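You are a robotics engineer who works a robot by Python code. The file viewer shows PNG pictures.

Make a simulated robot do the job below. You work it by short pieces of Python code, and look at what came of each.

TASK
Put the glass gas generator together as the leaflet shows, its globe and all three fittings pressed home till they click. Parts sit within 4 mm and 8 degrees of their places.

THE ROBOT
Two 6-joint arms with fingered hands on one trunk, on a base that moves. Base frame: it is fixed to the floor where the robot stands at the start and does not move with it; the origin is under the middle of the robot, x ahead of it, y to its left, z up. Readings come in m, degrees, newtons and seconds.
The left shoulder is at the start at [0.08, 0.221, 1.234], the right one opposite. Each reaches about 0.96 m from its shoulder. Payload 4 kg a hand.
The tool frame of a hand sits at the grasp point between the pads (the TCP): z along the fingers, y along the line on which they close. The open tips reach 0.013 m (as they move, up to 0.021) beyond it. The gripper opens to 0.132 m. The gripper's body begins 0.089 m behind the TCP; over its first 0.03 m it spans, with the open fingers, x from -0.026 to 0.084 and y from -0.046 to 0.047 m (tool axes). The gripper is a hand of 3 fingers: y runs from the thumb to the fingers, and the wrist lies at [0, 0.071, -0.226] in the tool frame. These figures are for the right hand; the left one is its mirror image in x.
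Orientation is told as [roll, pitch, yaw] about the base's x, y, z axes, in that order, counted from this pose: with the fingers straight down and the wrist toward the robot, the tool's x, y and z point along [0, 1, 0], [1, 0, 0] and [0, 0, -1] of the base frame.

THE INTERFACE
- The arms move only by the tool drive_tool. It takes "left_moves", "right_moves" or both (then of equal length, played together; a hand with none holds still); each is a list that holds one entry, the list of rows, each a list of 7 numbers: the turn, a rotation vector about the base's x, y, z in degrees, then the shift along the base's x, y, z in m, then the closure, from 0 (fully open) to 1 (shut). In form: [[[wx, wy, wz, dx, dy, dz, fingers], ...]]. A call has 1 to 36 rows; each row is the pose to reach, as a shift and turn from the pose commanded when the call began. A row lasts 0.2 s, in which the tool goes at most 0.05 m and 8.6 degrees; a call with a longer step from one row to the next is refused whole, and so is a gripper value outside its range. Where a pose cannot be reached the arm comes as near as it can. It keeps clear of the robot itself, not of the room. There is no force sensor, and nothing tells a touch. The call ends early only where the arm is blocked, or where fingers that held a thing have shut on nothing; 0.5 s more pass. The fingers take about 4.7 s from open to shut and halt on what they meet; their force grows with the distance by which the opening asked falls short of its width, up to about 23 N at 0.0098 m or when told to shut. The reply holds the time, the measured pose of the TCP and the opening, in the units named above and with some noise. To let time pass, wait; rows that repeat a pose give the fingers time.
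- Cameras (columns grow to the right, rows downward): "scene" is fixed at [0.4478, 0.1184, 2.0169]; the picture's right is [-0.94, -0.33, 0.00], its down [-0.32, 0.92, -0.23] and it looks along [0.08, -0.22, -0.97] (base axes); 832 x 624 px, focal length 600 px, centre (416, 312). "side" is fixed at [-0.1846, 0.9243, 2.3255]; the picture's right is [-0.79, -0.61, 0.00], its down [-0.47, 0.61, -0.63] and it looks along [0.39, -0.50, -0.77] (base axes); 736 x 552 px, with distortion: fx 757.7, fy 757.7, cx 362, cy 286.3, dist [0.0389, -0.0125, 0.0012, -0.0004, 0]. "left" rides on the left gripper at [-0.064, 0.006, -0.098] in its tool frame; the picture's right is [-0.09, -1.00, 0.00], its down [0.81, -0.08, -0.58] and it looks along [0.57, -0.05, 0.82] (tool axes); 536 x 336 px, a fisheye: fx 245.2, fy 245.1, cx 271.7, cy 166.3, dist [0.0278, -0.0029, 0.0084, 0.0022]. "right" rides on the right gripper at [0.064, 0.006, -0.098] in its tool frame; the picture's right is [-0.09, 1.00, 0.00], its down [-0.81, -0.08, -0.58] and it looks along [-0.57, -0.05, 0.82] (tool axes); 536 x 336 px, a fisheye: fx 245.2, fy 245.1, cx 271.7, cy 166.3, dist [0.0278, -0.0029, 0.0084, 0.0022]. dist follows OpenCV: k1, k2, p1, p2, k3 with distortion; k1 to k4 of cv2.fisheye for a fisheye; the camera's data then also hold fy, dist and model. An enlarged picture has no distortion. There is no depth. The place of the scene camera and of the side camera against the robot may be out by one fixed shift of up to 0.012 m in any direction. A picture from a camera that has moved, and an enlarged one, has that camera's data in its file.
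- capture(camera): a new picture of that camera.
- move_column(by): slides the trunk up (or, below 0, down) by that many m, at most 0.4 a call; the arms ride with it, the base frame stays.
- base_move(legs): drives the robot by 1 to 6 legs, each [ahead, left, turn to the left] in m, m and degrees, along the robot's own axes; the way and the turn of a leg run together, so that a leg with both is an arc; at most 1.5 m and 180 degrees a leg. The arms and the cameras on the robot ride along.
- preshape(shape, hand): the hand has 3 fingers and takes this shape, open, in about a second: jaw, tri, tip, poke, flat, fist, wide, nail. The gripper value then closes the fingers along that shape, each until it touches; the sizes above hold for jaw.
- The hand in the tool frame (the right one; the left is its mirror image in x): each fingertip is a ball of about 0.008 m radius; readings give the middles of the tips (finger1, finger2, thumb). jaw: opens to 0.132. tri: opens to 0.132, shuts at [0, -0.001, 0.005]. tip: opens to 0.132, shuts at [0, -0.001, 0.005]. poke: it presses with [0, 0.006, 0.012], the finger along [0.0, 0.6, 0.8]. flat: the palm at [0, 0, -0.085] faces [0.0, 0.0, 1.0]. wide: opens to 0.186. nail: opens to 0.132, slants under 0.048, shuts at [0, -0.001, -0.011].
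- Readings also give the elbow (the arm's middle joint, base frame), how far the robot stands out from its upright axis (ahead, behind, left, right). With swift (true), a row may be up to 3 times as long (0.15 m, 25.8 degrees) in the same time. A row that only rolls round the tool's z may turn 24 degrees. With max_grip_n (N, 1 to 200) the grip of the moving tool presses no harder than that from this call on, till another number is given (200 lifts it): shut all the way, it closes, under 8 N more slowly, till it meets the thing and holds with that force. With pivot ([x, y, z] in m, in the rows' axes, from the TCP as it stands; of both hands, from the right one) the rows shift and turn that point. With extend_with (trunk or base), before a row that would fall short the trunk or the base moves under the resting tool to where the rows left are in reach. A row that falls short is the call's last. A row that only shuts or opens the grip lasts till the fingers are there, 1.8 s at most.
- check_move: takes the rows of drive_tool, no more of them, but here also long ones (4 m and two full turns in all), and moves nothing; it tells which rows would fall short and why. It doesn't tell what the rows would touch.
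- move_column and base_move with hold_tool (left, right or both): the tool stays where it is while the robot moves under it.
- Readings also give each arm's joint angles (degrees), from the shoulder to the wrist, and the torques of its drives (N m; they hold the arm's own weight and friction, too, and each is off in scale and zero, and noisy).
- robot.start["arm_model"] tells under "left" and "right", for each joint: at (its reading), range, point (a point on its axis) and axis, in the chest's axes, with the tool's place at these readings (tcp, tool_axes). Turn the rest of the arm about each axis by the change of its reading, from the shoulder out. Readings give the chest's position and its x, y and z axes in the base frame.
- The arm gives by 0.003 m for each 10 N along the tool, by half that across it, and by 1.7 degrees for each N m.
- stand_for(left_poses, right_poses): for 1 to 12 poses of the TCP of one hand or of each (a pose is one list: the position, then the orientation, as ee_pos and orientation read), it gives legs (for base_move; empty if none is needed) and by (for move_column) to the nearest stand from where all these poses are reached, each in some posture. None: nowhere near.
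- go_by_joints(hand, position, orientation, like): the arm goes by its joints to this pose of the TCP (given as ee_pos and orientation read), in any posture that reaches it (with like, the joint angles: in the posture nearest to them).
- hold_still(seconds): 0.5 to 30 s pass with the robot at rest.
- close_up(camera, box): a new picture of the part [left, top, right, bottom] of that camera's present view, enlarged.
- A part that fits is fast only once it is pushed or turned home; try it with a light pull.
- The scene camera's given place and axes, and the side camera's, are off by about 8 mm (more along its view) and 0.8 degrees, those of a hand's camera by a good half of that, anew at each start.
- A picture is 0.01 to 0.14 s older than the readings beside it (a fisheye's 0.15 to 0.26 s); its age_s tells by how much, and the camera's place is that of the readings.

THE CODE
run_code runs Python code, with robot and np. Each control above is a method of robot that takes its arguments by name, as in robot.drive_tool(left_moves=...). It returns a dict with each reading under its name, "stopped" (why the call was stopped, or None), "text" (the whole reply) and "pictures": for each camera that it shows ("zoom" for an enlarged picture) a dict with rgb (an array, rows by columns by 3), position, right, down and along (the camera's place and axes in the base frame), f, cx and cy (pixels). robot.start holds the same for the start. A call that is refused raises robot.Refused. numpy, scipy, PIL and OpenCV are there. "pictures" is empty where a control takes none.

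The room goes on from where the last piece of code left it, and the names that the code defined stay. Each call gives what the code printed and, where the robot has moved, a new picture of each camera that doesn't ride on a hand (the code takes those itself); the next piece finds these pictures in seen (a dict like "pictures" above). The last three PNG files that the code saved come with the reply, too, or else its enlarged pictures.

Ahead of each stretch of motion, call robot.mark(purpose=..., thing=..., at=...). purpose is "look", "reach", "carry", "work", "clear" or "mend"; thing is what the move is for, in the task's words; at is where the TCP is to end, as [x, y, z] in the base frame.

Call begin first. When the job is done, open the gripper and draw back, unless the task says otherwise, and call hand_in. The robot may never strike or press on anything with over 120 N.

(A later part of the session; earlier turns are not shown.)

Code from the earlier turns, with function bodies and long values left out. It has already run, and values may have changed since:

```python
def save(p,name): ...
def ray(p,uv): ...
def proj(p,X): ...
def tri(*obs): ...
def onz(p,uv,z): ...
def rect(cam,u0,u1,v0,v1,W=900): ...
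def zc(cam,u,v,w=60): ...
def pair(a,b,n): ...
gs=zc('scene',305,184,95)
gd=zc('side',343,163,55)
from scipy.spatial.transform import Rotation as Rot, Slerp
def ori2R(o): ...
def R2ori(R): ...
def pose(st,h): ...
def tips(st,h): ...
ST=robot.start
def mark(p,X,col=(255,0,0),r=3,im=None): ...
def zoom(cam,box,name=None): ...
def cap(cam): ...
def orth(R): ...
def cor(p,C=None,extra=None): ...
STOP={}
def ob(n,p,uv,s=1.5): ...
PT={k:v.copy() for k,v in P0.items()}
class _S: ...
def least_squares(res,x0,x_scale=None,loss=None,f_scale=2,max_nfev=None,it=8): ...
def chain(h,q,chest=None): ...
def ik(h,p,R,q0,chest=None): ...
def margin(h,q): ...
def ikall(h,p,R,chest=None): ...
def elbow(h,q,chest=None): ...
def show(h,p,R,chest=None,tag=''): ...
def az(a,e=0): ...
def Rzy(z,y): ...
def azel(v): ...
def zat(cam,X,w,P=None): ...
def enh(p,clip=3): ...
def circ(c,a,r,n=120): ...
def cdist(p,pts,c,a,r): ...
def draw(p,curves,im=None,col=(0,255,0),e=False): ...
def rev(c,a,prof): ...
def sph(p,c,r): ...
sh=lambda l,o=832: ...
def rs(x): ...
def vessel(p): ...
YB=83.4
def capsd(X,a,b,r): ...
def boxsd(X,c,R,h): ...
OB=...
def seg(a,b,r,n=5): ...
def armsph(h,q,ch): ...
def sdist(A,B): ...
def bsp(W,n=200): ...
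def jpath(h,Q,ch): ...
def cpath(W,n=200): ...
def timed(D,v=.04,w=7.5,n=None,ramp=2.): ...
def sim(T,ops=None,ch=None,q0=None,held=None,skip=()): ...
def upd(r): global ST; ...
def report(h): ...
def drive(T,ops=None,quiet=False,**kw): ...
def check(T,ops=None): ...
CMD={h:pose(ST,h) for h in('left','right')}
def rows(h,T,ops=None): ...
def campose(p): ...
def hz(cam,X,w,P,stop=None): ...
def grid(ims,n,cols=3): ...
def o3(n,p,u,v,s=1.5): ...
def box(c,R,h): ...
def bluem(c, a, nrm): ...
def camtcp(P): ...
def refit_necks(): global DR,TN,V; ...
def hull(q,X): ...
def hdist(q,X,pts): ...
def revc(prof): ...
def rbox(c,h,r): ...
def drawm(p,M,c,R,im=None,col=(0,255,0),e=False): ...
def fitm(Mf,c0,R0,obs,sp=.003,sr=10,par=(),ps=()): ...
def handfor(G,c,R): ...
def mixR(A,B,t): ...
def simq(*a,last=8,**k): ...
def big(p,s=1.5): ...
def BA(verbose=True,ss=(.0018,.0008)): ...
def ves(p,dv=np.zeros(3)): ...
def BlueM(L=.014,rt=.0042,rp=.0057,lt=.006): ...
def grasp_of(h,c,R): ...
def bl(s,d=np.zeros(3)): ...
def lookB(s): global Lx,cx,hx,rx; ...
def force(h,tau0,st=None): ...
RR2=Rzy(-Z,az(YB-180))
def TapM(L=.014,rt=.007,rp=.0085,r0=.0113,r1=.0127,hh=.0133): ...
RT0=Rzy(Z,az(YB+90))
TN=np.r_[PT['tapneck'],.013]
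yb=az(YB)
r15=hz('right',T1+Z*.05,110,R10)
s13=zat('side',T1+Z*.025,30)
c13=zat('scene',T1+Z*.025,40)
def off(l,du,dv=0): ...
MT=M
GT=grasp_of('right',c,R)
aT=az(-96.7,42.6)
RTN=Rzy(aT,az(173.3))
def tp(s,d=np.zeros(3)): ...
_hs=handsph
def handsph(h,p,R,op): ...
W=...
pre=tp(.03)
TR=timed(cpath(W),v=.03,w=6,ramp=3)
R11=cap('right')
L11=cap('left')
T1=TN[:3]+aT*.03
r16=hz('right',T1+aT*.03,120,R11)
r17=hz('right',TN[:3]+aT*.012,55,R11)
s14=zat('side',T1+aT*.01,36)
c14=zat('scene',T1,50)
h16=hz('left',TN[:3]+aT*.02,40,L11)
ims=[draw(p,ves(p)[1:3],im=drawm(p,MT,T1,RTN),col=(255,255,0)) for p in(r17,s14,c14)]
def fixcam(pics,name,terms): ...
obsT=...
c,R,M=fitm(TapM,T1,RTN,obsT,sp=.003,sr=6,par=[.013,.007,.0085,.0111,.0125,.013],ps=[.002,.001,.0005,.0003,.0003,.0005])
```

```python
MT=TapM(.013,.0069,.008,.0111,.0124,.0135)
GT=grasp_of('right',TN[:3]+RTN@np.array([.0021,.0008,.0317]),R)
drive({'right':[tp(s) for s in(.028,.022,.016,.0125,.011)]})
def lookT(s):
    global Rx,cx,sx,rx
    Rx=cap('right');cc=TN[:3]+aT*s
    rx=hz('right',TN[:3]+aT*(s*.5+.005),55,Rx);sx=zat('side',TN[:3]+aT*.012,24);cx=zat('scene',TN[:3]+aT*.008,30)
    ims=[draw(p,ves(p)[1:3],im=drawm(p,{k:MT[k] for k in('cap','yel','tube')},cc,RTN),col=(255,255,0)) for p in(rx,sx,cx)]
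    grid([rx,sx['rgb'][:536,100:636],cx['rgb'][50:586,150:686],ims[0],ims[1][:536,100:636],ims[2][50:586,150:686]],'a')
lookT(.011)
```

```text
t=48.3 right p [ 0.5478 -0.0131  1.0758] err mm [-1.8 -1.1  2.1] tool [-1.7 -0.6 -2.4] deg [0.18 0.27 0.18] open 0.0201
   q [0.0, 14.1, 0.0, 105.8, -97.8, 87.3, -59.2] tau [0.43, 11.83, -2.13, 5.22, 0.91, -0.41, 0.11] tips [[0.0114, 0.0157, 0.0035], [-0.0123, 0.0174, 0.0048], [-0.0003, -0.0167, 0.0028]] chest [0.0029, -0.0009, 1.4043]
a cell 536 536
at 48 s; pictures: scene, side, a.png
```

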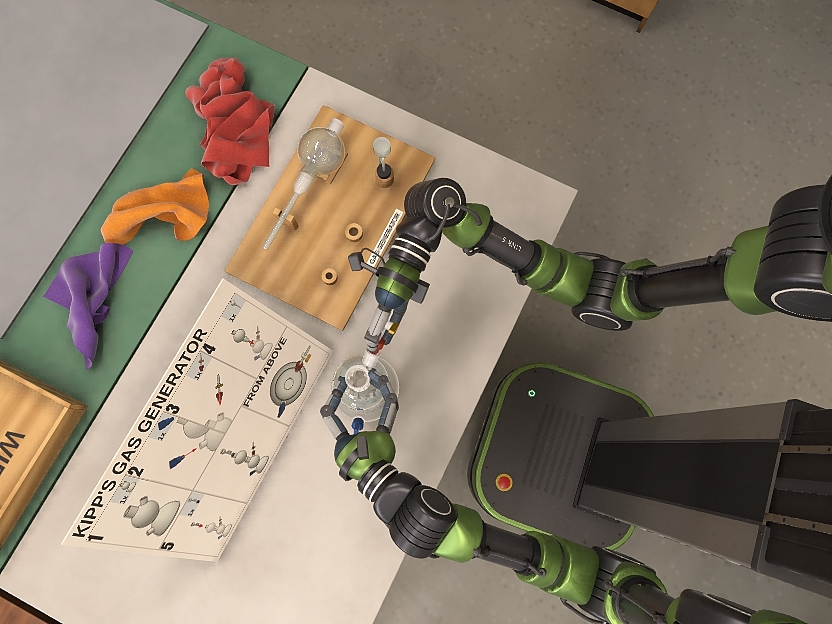

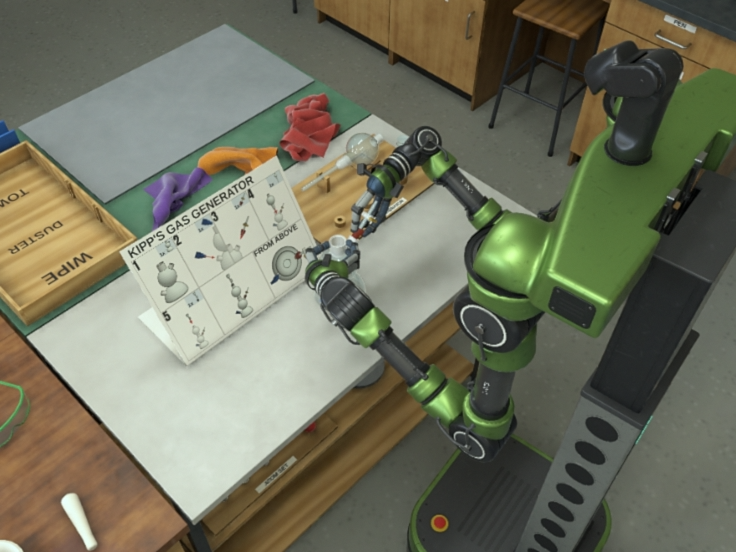

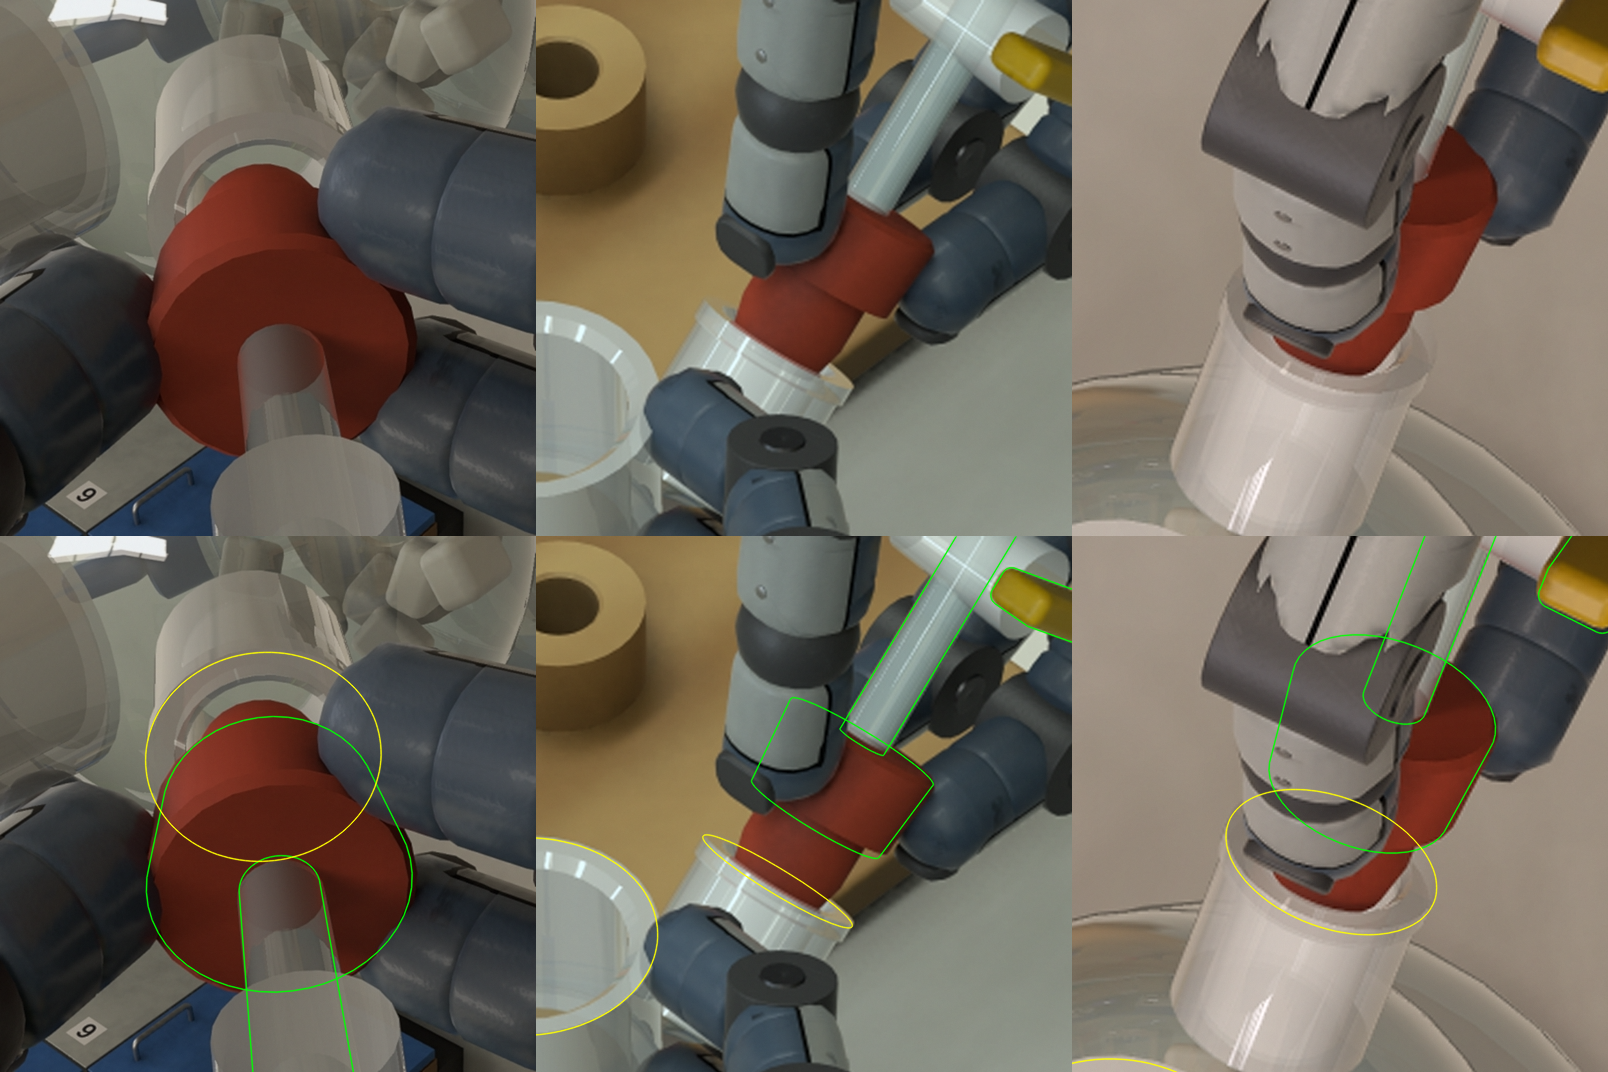

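```python
tauL=ST['left_joint torques'];tauR=ST['right_joint torques']
robot.mark(purpose='work',thing='tap with red bung',at=[float(x) for x in tp(0)[0]])
drive({'right':[tp(s) for s in(.008,.004,.001,-.002,-.0045,-.0065,-.0075)]})
print('F right',force('right',tauR),'along',force('right',tauR)@aT,'F left',force('left',tauL));report('left')
lookT(0)
```

```text
t=50.1 right p [ 0.5502 -0.0035  1.0662] err mm [-1. -5.  5.] tool [-0.5  0.1 -7.2] deg [0.17 0.2  0.11] open 0.0212
   q [-1.4, 13.8, 0.0, 104.5, -98.5, 85.8, -60.6] tau [-2.76, 8.87, -1.83, 2.9, 0.36, -0.03, 0.11] tips [[0.0128, 0.0151, 0.0043], [-0.0116, 0.0172, 0.0038], [-0.0007, -0.0149, 0.0015]] chest [0.0027, -0.0018, 1.4036]
F right [ 0.5474  6.9984 -6.8592] along -9.806180688103488 F left [-1.4879 -3.1285  0.5874]
t=50.1 left p [0.552  0.0597 1.0717] err mm [-0.8  0.6  1.2] tool [ 0.8  0.4 -1.2] deg [ 0.13  0.18 -0.2 ] open 0.0358
   q [-0.7, -8.2, 0.0, 124.2, 28.4, -44.4, -127.9] tau [-2.08, 7.41, -0.34, 8.0, 1.17, 0.52, 0.32] tips [[-0.0115, 0.0236, 0.0048], [0.0117, 0.0244, 0.0041], [0.0002, -0.024, 0.0032]] chest [0.0027, -0.0018, 1.4036]
a cell 536 536
at 50 s; pictures: scene, side, a.png
```

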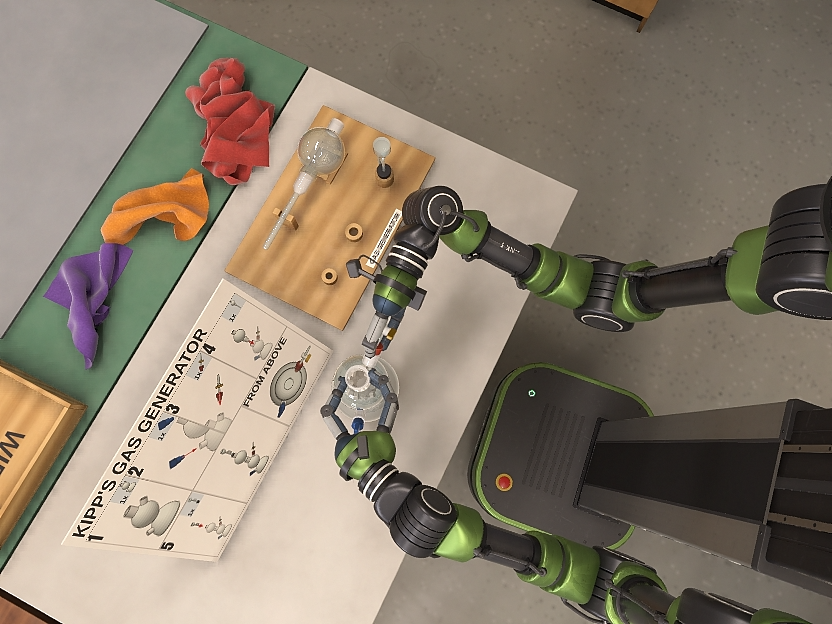

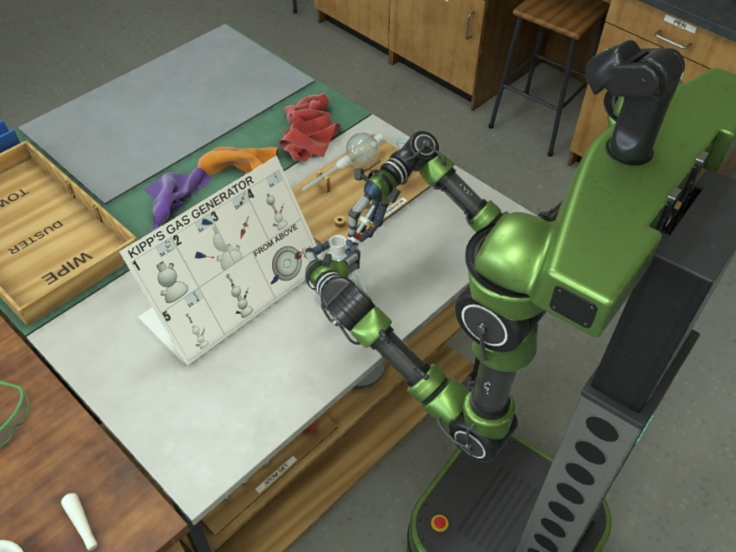

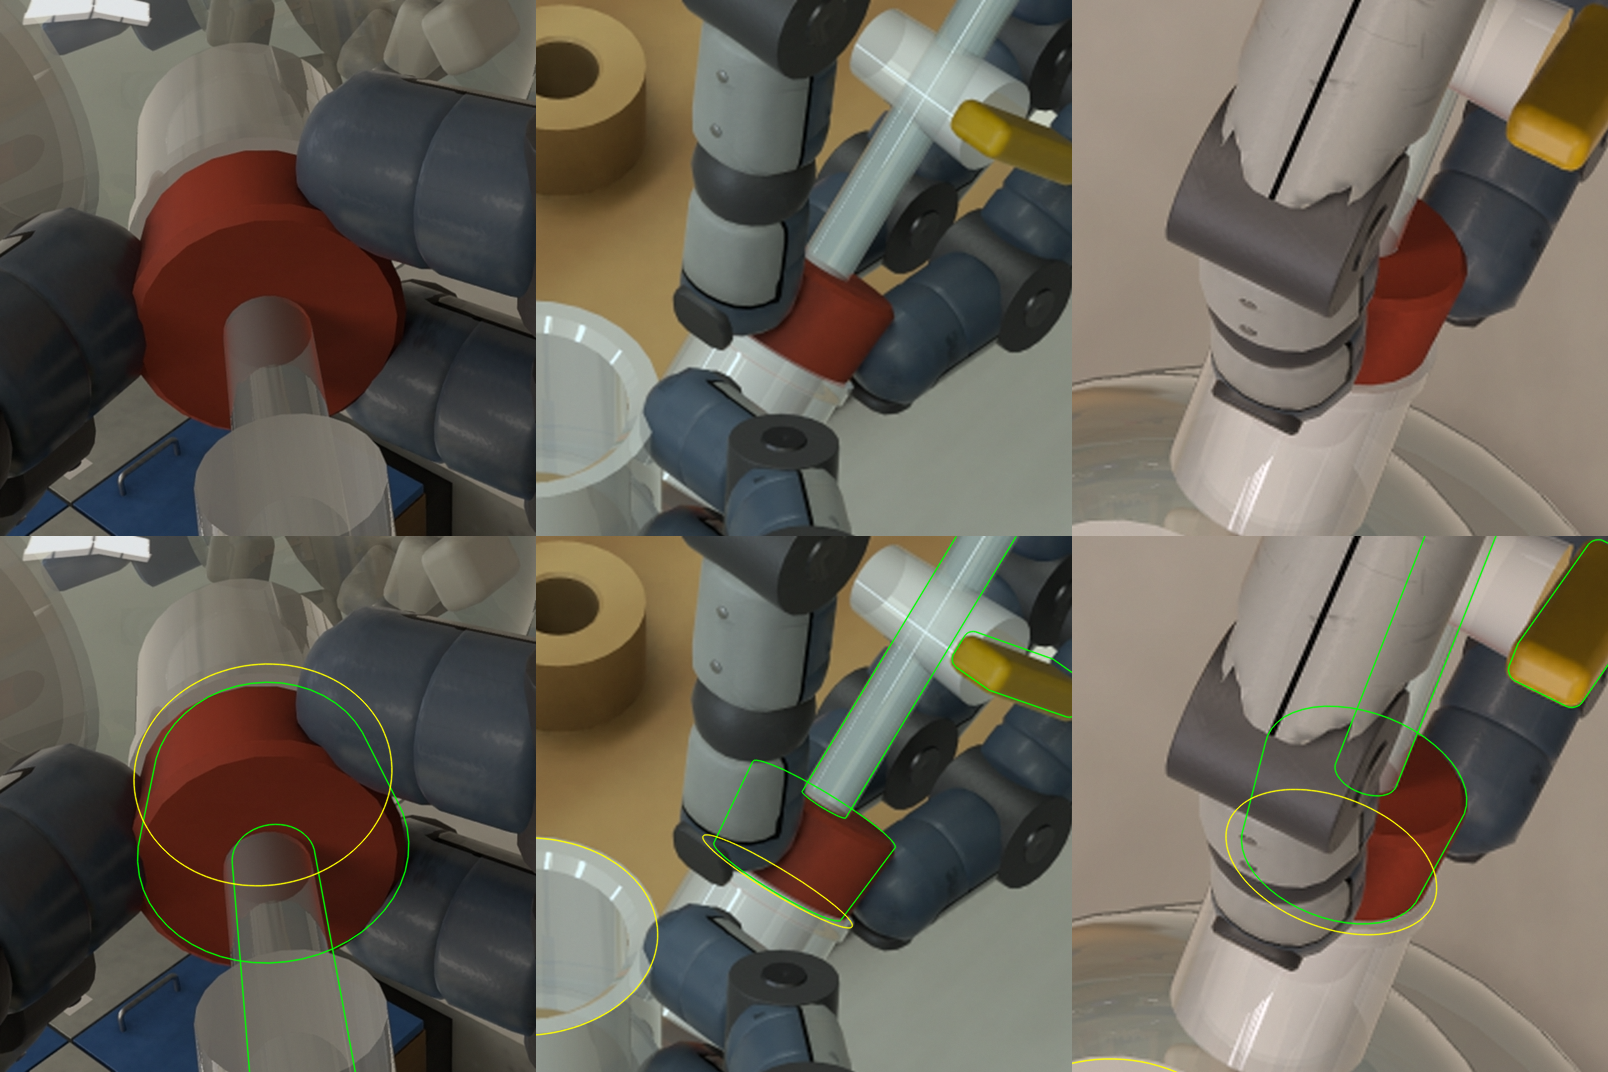

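```python
robot.mark(purpose='work',thing='tap with red bung (light pull)',at=[float(x) for x in tp(.002)[0]])
drive({'right':[tp(s) for s in(-.003,.0,.002)]})
print('F right',force('right',tauR),'along',force('right',tauR)@aT,'F left',force('left',tauL))
lookT(0)
g2s=zoom('scene',[210,112,400,255]);g2d=zoom('side',[288,121,398,204])
print(g2s['cx'],gs['cx'],g2s['cy'],gs['cy'],g2d['cx'],gd['cx'],g2d['cy'],gd['cy'])
pts=np.array([PT[k] for k in['g_ball','g_tip','g_cone','g_neck','fun_top','fun_blk','board1','tap_wood']])
pair(mark(cor(g2s),pts,im=draw(g2s,[sph(g2s,PT['g_ball'],.0455)])),mark(cor(g2d),pts,im=draw(g2d,[sph(g2d,PT['g_ball'],.0455)])),'b')
```

```text
t=51.3 right p [ 0.5483 -0.0047  1.0667] err mm [-2.1  0.7 -0.9] tool [-2.2  0.3  1. ] deg [0.09 0.43 0.12] open 0.0204
   q [-1.1, 13.8, 0.0, 104.9, -98.3, 86.2, -60.3] tau [2.05, 13.81, -1.84, 7.08, 1.78, -0.69, 0.15] tips [[0.0128, 0.0151, 0.0043], [-0.0116, 0.0172, 0.0038], [-0.0007, -0.0149, 0.0015]] chest [0.0037, -0.0004, 1.4036]
F right [-1.1378 -3.6312  6.0068] along 6.818187526861228 F left [ 0.6244  1.7626 -0.0053]
a cell 536 536
900.4 900.4 872.7 872.7 493.9 493.9 1096.9 1096.9
at 51 s; pictures: scene, side, a.png, b.png
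```

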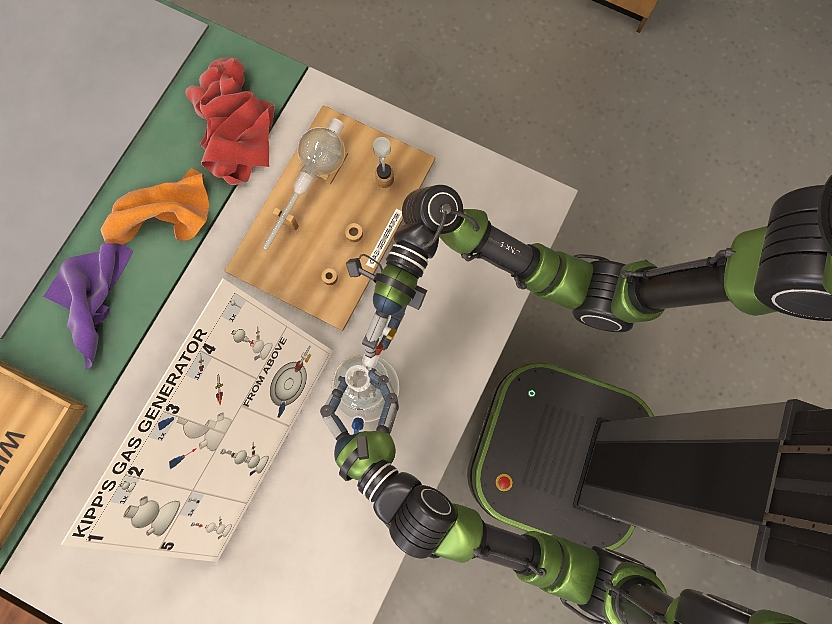

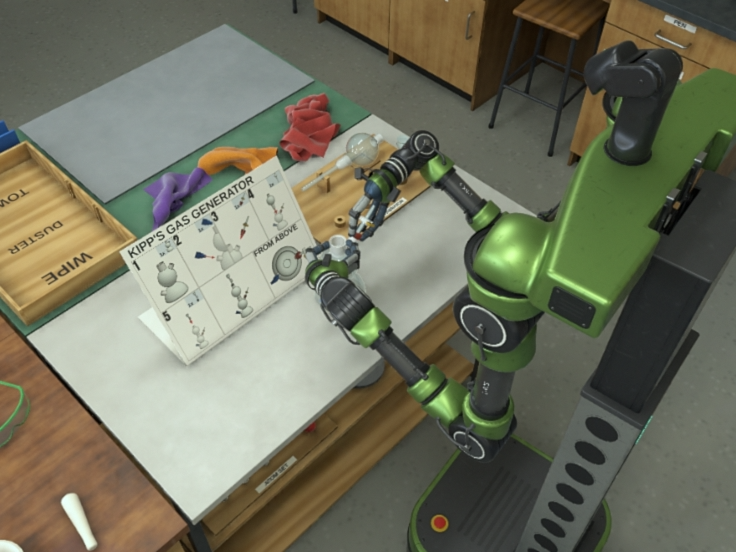

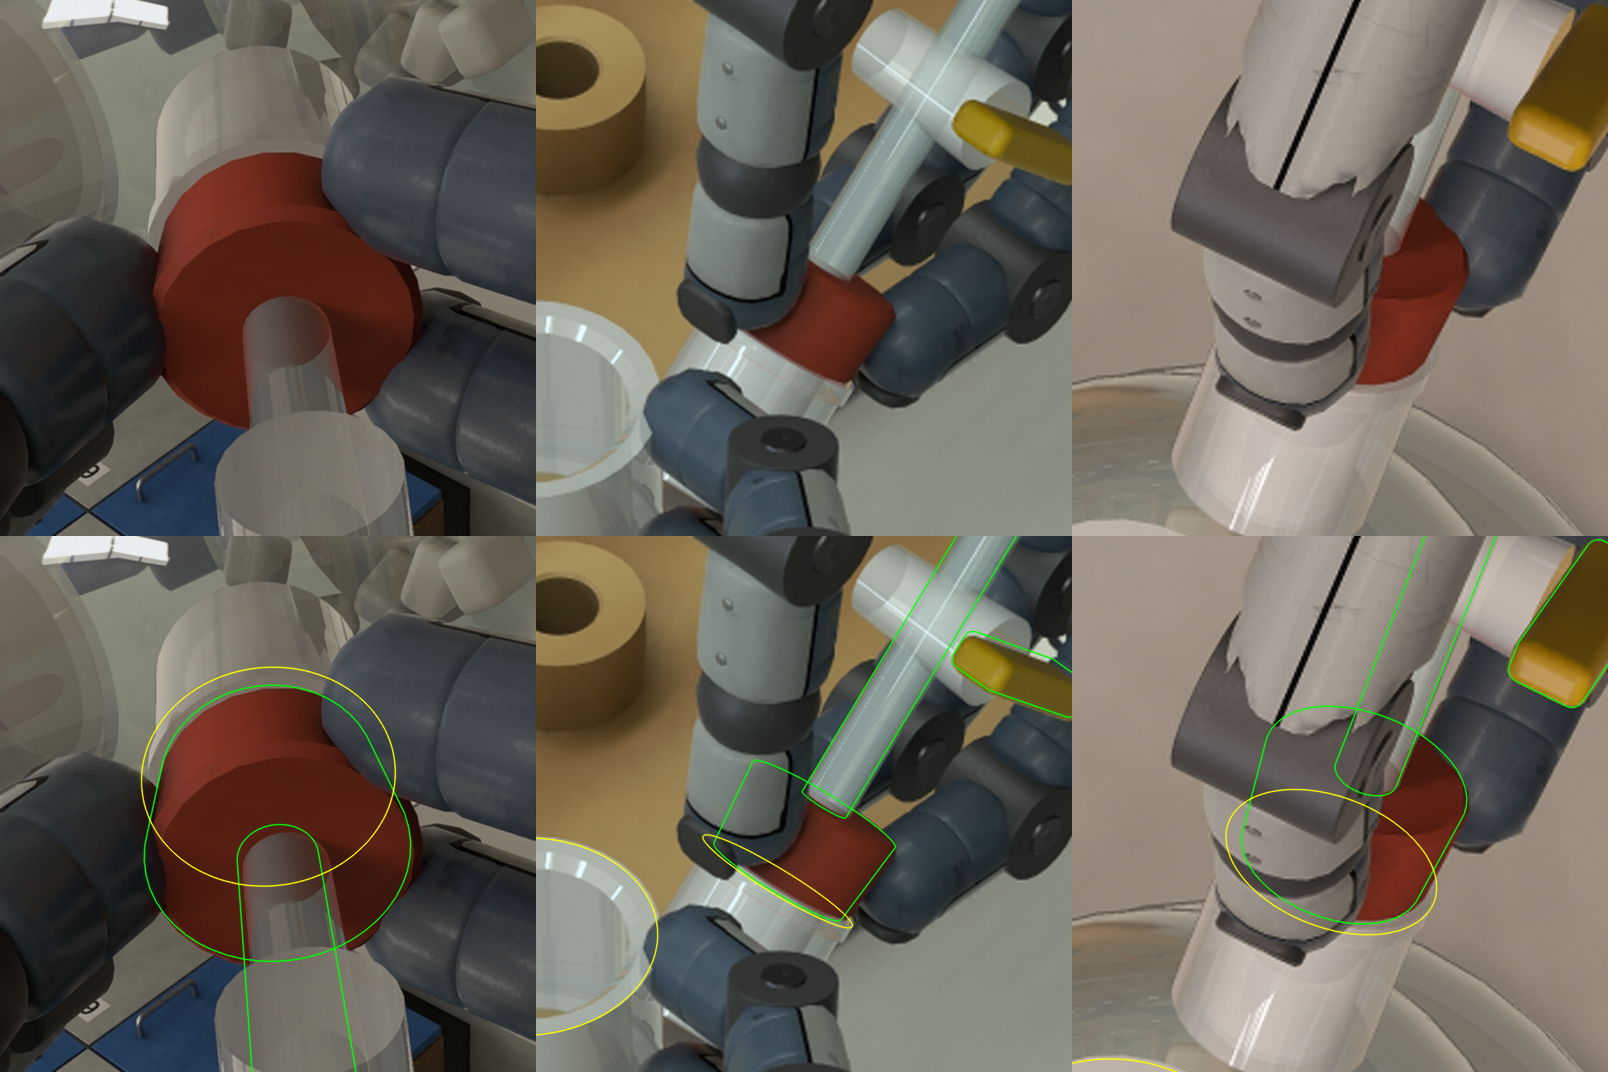

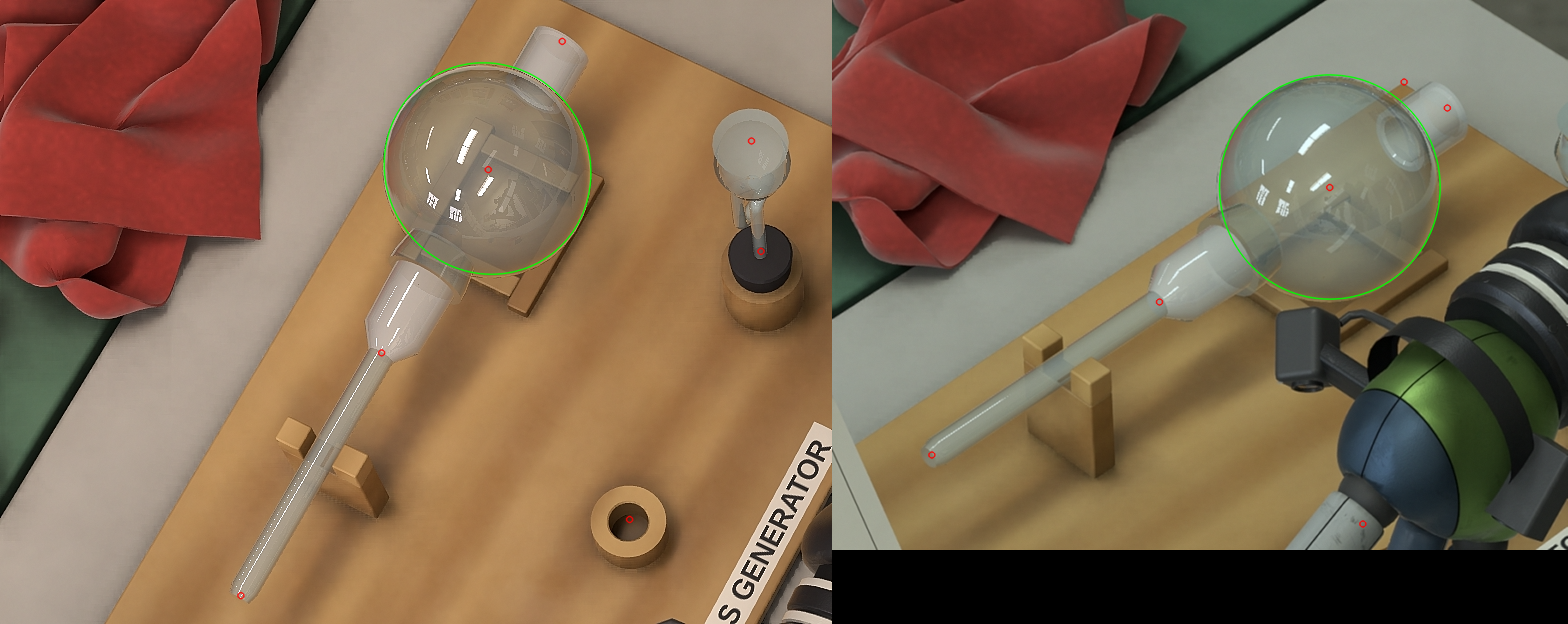

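```python
aG=az(YB)
def GlobeM(rb=.0458,sh_=.058,sc=.098,st=.2225,rs=.0057,rn=.0143,sn=.0705):
    return {'ball':SPH_F*rb,'neck':revc([(.043,rn),(sn,rn)]),'top':revc([(sn,rn)]),'collar':revc([(-.042,.0165),(-sh_,.0185)]),'cone':revc([(-sh_,.0142),(-sc+.009,.0132),(-sc,.0065)]),'stem':revc([(-sc,rs),(-st+.006,rs),(-st,.0043)])}
_i=np.arange(3000)+.5;_ph=np.arccos(1-2*_i/3000);_th=np.pi*(1+5**.5)*_i;SPH_F=np.stack([np.cos(_th)*np.sin(_ph),np.sin(_th)*np.sin(_ph),np.cos(_ph)],1)
G0=PT['g_ball']+aG*.0009;RG0=Rzy(-aG,az(YB+90));MG=GlobeM()
g3s=zat('scene',G0+aG*.02,62);g3d=zat('side',G0+aG*.02,40)
pair(drawm(g3s,MG,G0,RG0),drawm(g3d,MG,G0,RG0),'a')
OB['tap']=lambda X:np.minimum(capsd(X,TN[:3],TN[:3]+aT*.084,.004),capsd(X,TN[:3]+aT*.0465+RTN@[.012,.017,0],TN[:3]+aT*.0465+RTN@[-.012,.017,0],.005))
OFFR=np.array([-.0012,-.0016,.0012])
RR4=Rzy(az(YB,-68),az(YB+90));pR4=G0-RR4[:,2]*.003-RR4[:,1]*.0003-OFFR
p0,R0_=CMD['right']
W=[CMD['right'],(p0+aT*.06,R0_),(p0+aT*.13,mixR(R0_,RR4,.03)),([.64,-.24,1.17],mixR(R0_,RR4,.55)),(pR4-RR4[:,2]*.17+[-.015,.02,0],mixR(R0_,RR4,.95)),(pR4-RR4[:,2]*.08,RR4),(pR4,RR4)]
TR=timed(cpath(W),v=.035,w=8,ramp=3.5);n=len(TR)
ops={'right':np.minimum(.122,.044+.005*np.arange(1,n+1))}
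sim({'right':TR},ops);check({'right':TR},ops)
```

```text
0 r [ 0.55  -0.009  1.071] [ -1  14 105 -98  87 -60] m28 vessel 10 | arms 13
 1 r [ 0.549 -0.02   1.081] [  1  15 106 -98  88 -59] m27 tap 12 | arms 23
 2 r [ 0.547 -0.038  1.097] [  3  15 108 -97  90 -56] m25 tap 12 | arms 44
 3 r [ 0.546 -0.064  1.119] [  6  17 110 -96  92 -52] m23 tap 27 | arms 78
 4 r [ 0.551 -0.093  1.138] [ 10  19 112 -96  93 -46] m22 tap 39 | arms 112
 5 r [ 0.563 -0.122  1.15 ] [ 13  21 112 -99  93 -40] m22 tap 64 | arms 145
 6 r [ 0.578 -0.15   1.157] [  15   23  111 -103   93  -35] m22 tap 93 | arms 177
 7 r [ 0.595 -0.175  1.16 ] [  17   26  110 -107   92  -30] m23 table 112 | arms 208
 8 r [ 0.613 -0.2    1.161] [  18   28  107 -112   92  -25] m23 table 118 | arms 239
 9 r [ 0.632 -0.225  1.16 ] [  19   31  104 -118   91  -21] m24 funnel 113 | arms 272
10 r [ 0.654 -0.251  1.157] [  20   34  100 -123   90  -18] m25 funnel 92 | arms 296
11 r [ 0.676 -0.277  1.151] [  21   37   95 -129   89  -15] m26 funnel 71 | arms 320
12 r [ 0.698 -0.302  1.143] [  21   40   89 -134   88  -13] m27 funnel 54 | arms 329
13 r [ 0.72  -0.326  1.131] [  21   43   82 -139   85  -12] m25 funnel 39 | arms 331
14 r [ 0.742 -0.347  1.116] [  21   47   74 -143   82  -10] m21 funnel 29 | arms 334
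15 r [ 0.762 -0.363  1.094] [  21   50   65 -147   77   -9] m17 funnel 23 | arms 336
16 r [ 0.778 -0.37   1.064] [  21   52   56 -150   72   -9] m14 funnel 21 | arms 335
17 r [ 0.787 -0.366  1.032] [  20   52   50 -151   66   -9] m13 funnel 27 | arms 332
18 r [ 0.791 -0.357  0.999] [  19   52   44 -151   61  -10] m13 globe 25 | arms 326
19 r [ 0.793 -0.349  0.976] [  18   52   41 -151   58  -11] m13 globe 15 | arms 322
20 r [ 0.794 -0.344  0.962] [  17   53   38 -151   55  -12] m13 globe 13 | arms 320
21 r [ 0.794 -0.342  0.958] [  17   53   37 -150   54  -12] m14 globe 12 | arms 319
every row is in reach
right fingertips at the last pose, as now bent (base frame): [[0.777, -0.351, 0.951], [0.777, -0.329, 0.96], [0.808, -0.344, 0.957]]
at 51 s; pictures: scene, side, a.png
```

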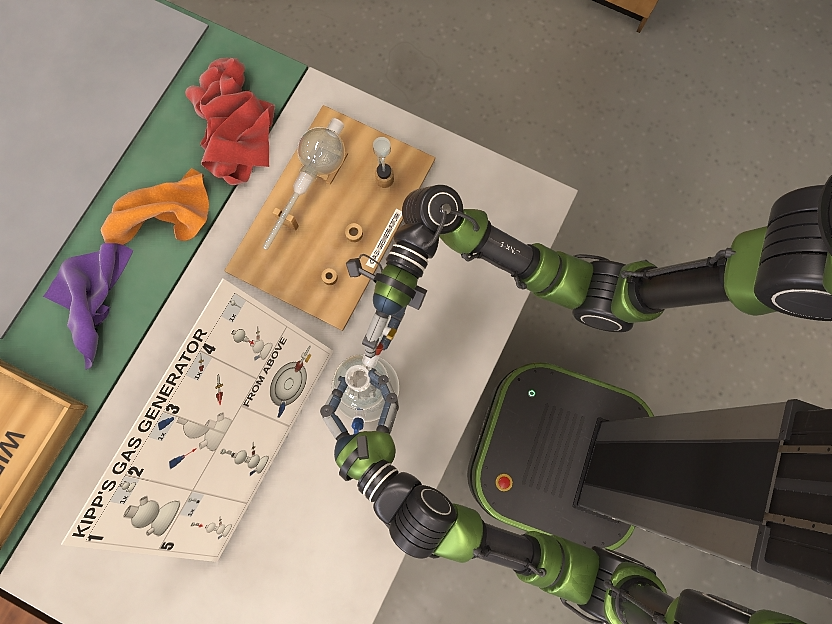

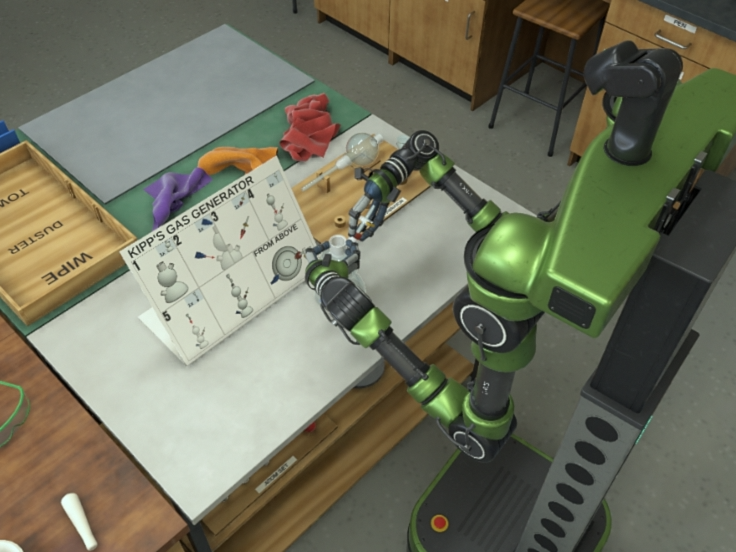

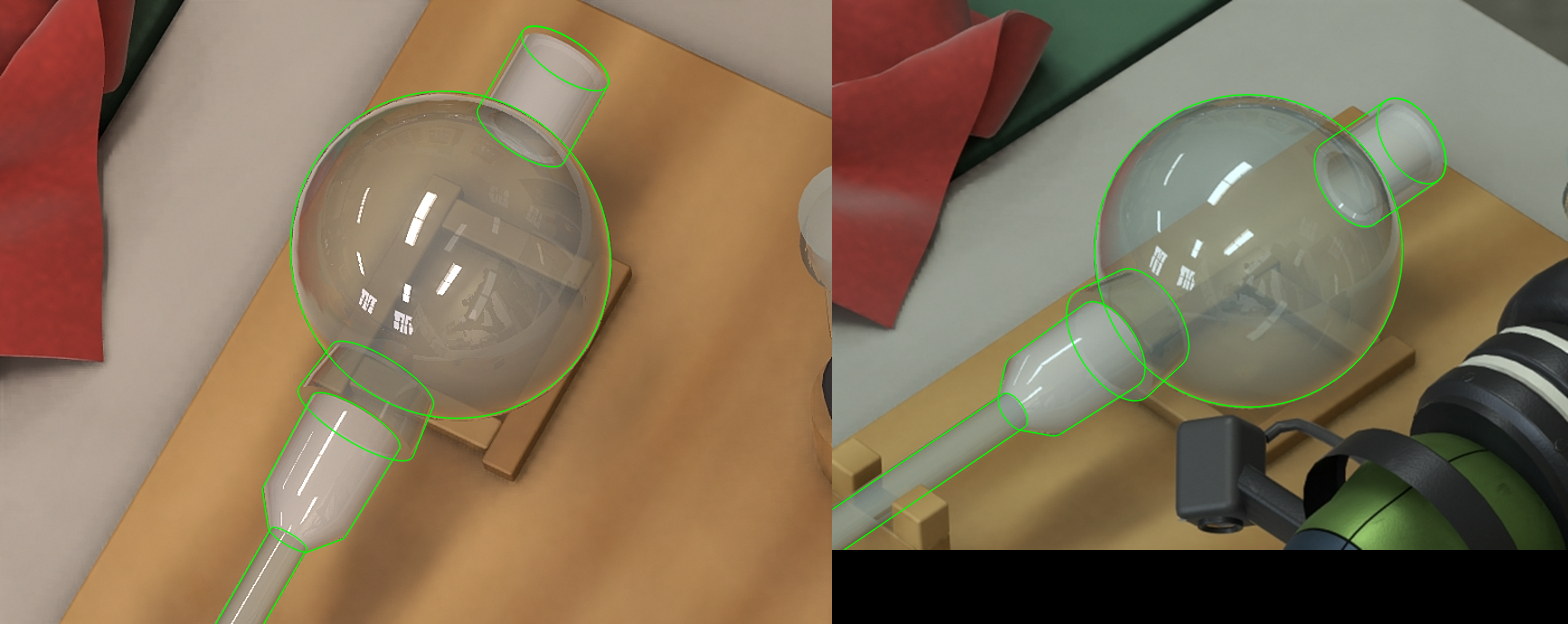

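```python
W=[CMD['right'],(p0+aT*.06,R0_),(p0+aT*.13,mixR(R0_,RR4,.03)),([.65,-.24,1.185],mixR(R0_,RR4,.55)),(pR4-RR4[:,2]*.195+[0,.025,0],mixR(R0_,RR4,.95)),(pR4-RR4[:,2]*.09,RR4),(pR4,RR4)]
TR=timed(cpath(W),v=.035,w=8,ramp=3.5);n=len(TR)
ops={'right':np.minimum(.12,.044+.005*np.arange(1,n+1))}
simq({'right':TR},ops,last=12);r=check({'right':TR},ops);assert r['text'].startswith('every row')
robot.mark(purpose='clear',thing='tap with red bung',at=[float(x) for x in p0])
drive({'right':[CMD['right']]},{'right':[.043]})
robot.mark(purpose='reach',thing='globe',at=[float(x) for x in pR4])
drive({'right':TR},ops)
R12=cap('right');print(camtcp(R12));tr12=tips(ST,'right')
g4s=zat('scene',G0,70);g4d=zat('side',G0,45)
pair(mark(cor(g4s),tr12,im=drawm(g4s,MG,G0,RG0)),mark(cor(g4d),tr12,im=drawm(g4d,MG,G0,RG0)),'a')
r18=hz('right',G0,130,R12)
pair(big(R12),mark(cor(r18),tr12,im=drawm(r18,MG,G0,RG0)),'b')
p,R=pose(ST,'right');print('ball in tool',R.T@(G0-p),R.T@(G0-camtcp(R12)))
```

```text
11 r [ 0.679 -0.27   1.169] [  20   38   95 -127   90  -15] m25 funnel 86 | arms 319
12 r [ 0.701 -0.295  1.164] [  21   42   89 -132   89  -13] m26 funnel 72 | arms 327
13 r [ 0.722 -0.319  1.155] [  21   45   82 -137   87  -12] m27 funnel 61 | arms 330
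14 r [ 0.744 -0.341  1.142] [  21   48   74 -142   84  -10] m22 funnel 53 | arms 335
15 r [ 0.763 -0.36   1.123] [  21   51   66 -146   80   -9] m18 funnel 46 | arms 339
16 r [ 0.778 -0.372  1.095] [  21   53   58 -149   75   -9] m15 funnel 38 | arms 340
17 r [ 0.786 -0.373  1.063] [  20   54   52 -151   70   -9] m13 funnel 30 | arms 337
18 r [ 0.79  -0.367  1.03 ] [  20   53   48 -151   65   -9] m13 funnel 31 | arms 332
19 r [ 0.792 -0.357  0.998] [  19   53   44 -151   61  -10] m13 globe 23 | arms 326
20 r [ 0.793 -0.349  0.975] [  18   52   40 -151   57  -11] m13 globe 14 | arms 322
21 r [ 0.794 -0.344  0.962] [  17   53   38 -151   55  -12] m13 globe 12 | arms 320
22 r [ 0.794 -0.342  0.958] [  17   53   37 -150   54  -12] m14 globe 11 | arms 319
every row is in reach
right fingertips at the last pose, as now bent (base frame): [[0.777, -0.351, 0.951], [0.777, -0.329, 0.96], [0.808, -0.344, 0.957]]
t=52.6 right p [ 0.5491 -0.006   1.0696] err mm [-1.3 -0.6  2. ] tool [-1.2 -0.9 -1.9] deg [0.18 0.34 0.15] open 0.044
   q [-1.0, 13.9, 0.0, 105.0, -98.2, 86.3, -60.1] tau [0.97, 12.26, -2.02, 4.85, 0.98, -0.28, 0.16] tips [[0.0123, 0.0285, 0.0047], [-0.0119, 0.03, 0.0048], [0.0, -0.0302, 0.004]] chest [0.0032, -0.0009, 1.4037]
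t=58.4 right p [ 0.7928 -0.3442  0.9587] err mm [-1.4 -2.1  1.1] tool [ 1.6  1.1 -1.9] deg [0.21 0.08 0.1 ] open 0.1189
   q [17.5, 51.8, 0.0, 39.2, -150.6, 55.7, -11.8] tau [1.0, 22.04, -1.88, 6.35, 0.49, -0.12, 0.29] tips [[0.0113, 0.0684, 0.0043], [-0.0114, 0.0682, 0.0045], [0.0007, -0.0688, 0.0038]] chest [0.0032, 0.0005, 1.4043]
[ 0.7918 -0.3448  0.9591]
ball in tool [-0.0005  0.0002  0.0031] [-0.0009 -0.0007  0.0038]
at 58 s; pictures: scene, side, a.png, b.png
```

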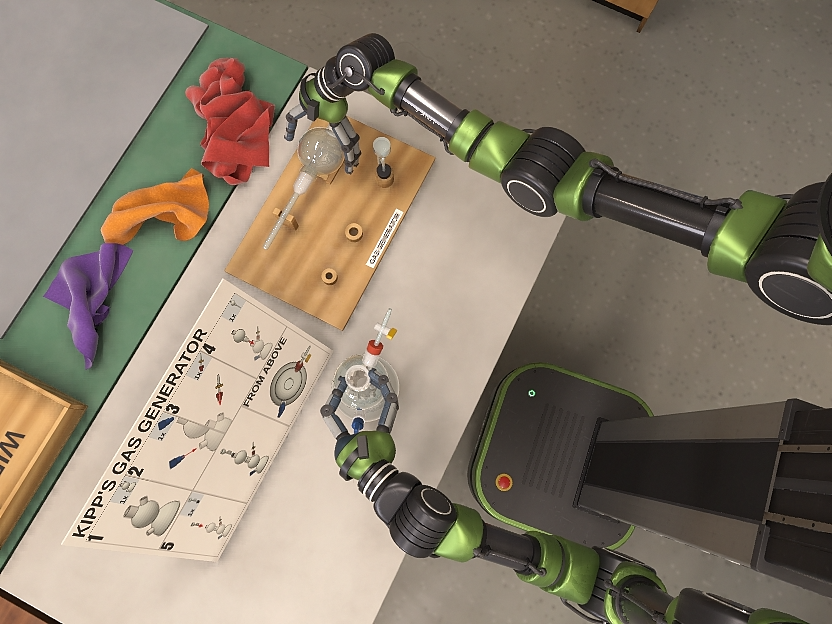

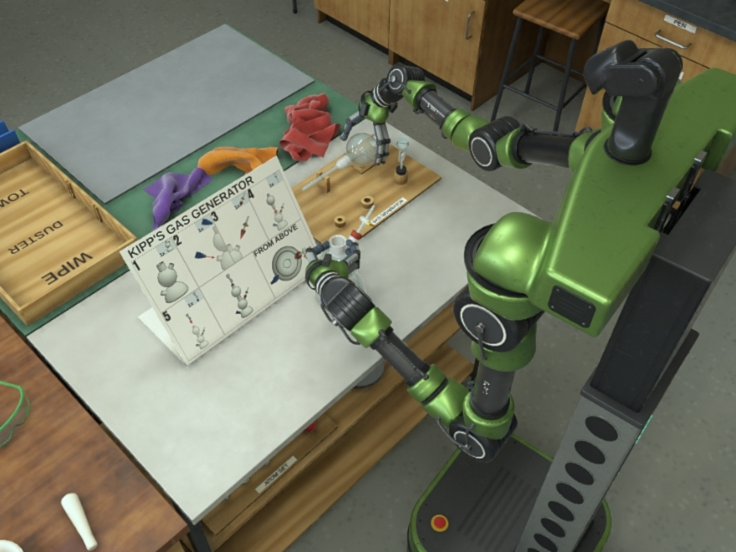

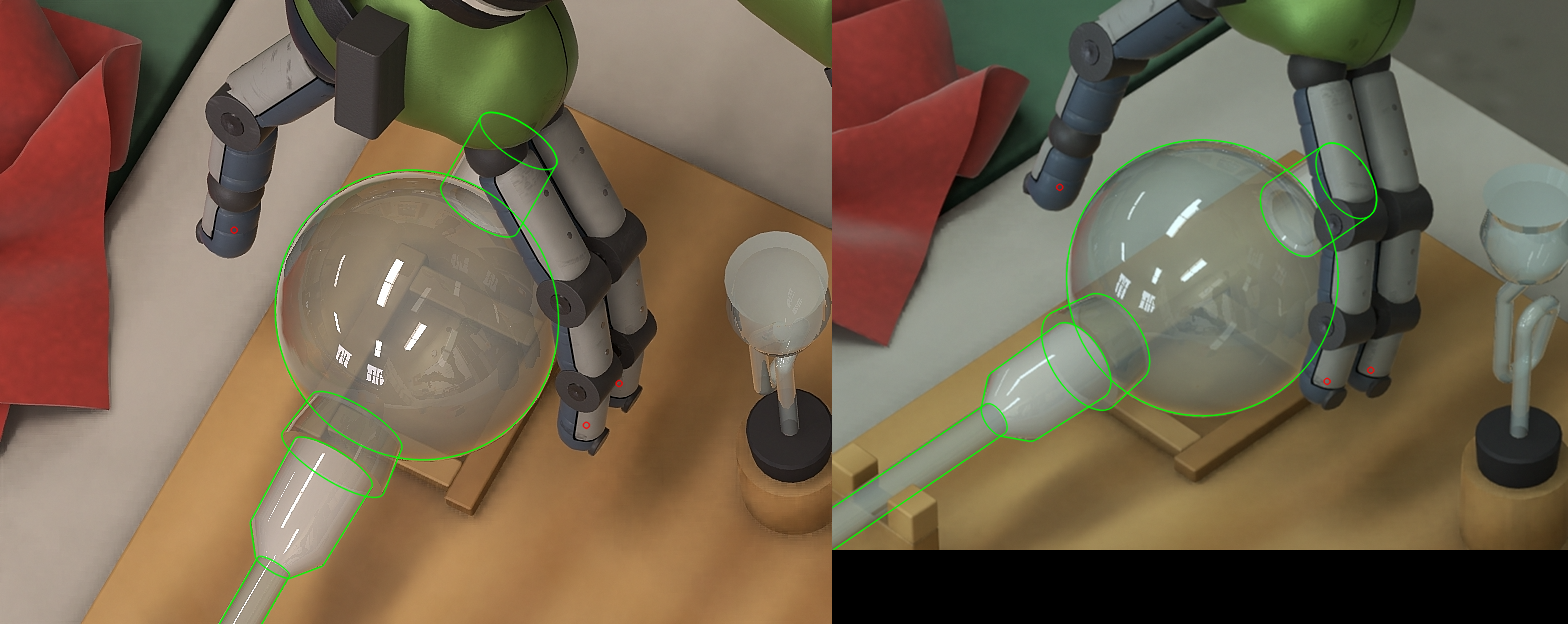

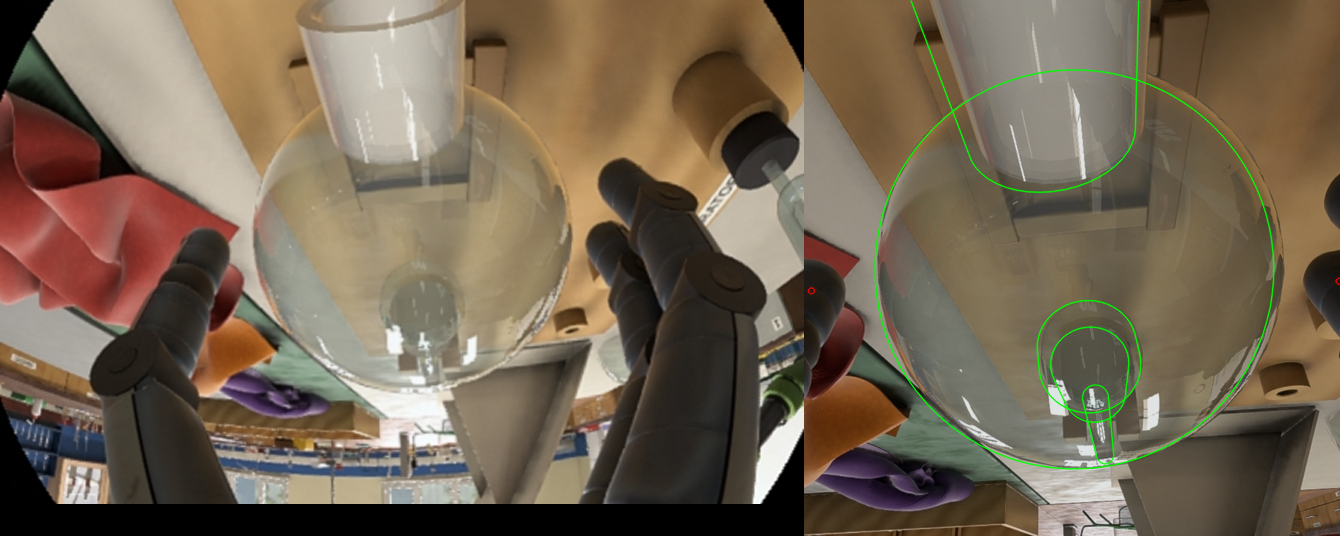

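```python
tauR=ST['right_joint torques']
p0,R0_=CMD['right'];p1=p0+R0_[:,1]*.0008+R0_[:,2]*.0005
drive({'right':[(p1,R0_)]*3},{'right':[.112,.094,.068]})
print(force('right',tauR))
g4s=zat('scene',G0+aG*.07,100);g4d=zat('side',G0+aG*.07,62)
pair(drawm(g4s,MG,G0,RG0),drawm(g4d,MG,G0,RG0),'a')
```

```text
t=61.0 right p [ 0.7927 -0.3436  0.9588] err mm [-0.7 -1.7  1.7] tool [ 1.   0.5 -2.2] deg [0.21 0.08 0.1 ] open 0.0833
   q [17.5, 51.4, 0.0, 39.8, -150.7, 55.8, -11.7] tau [1.26, 22.78, -1.65, 6.31, 0.49, -0.05, 0.27] tips [[0.012, 0.0519, 0.0053], [-0.0124, 0.052, 0.0051], [-0.0001, -0.05, 0.0044]] chest [0.0035, 0.0004, 1.4043]
[-0.6056 -0.2682  0.813 ]
at 61 s; pictures: scene, side, a.png
```

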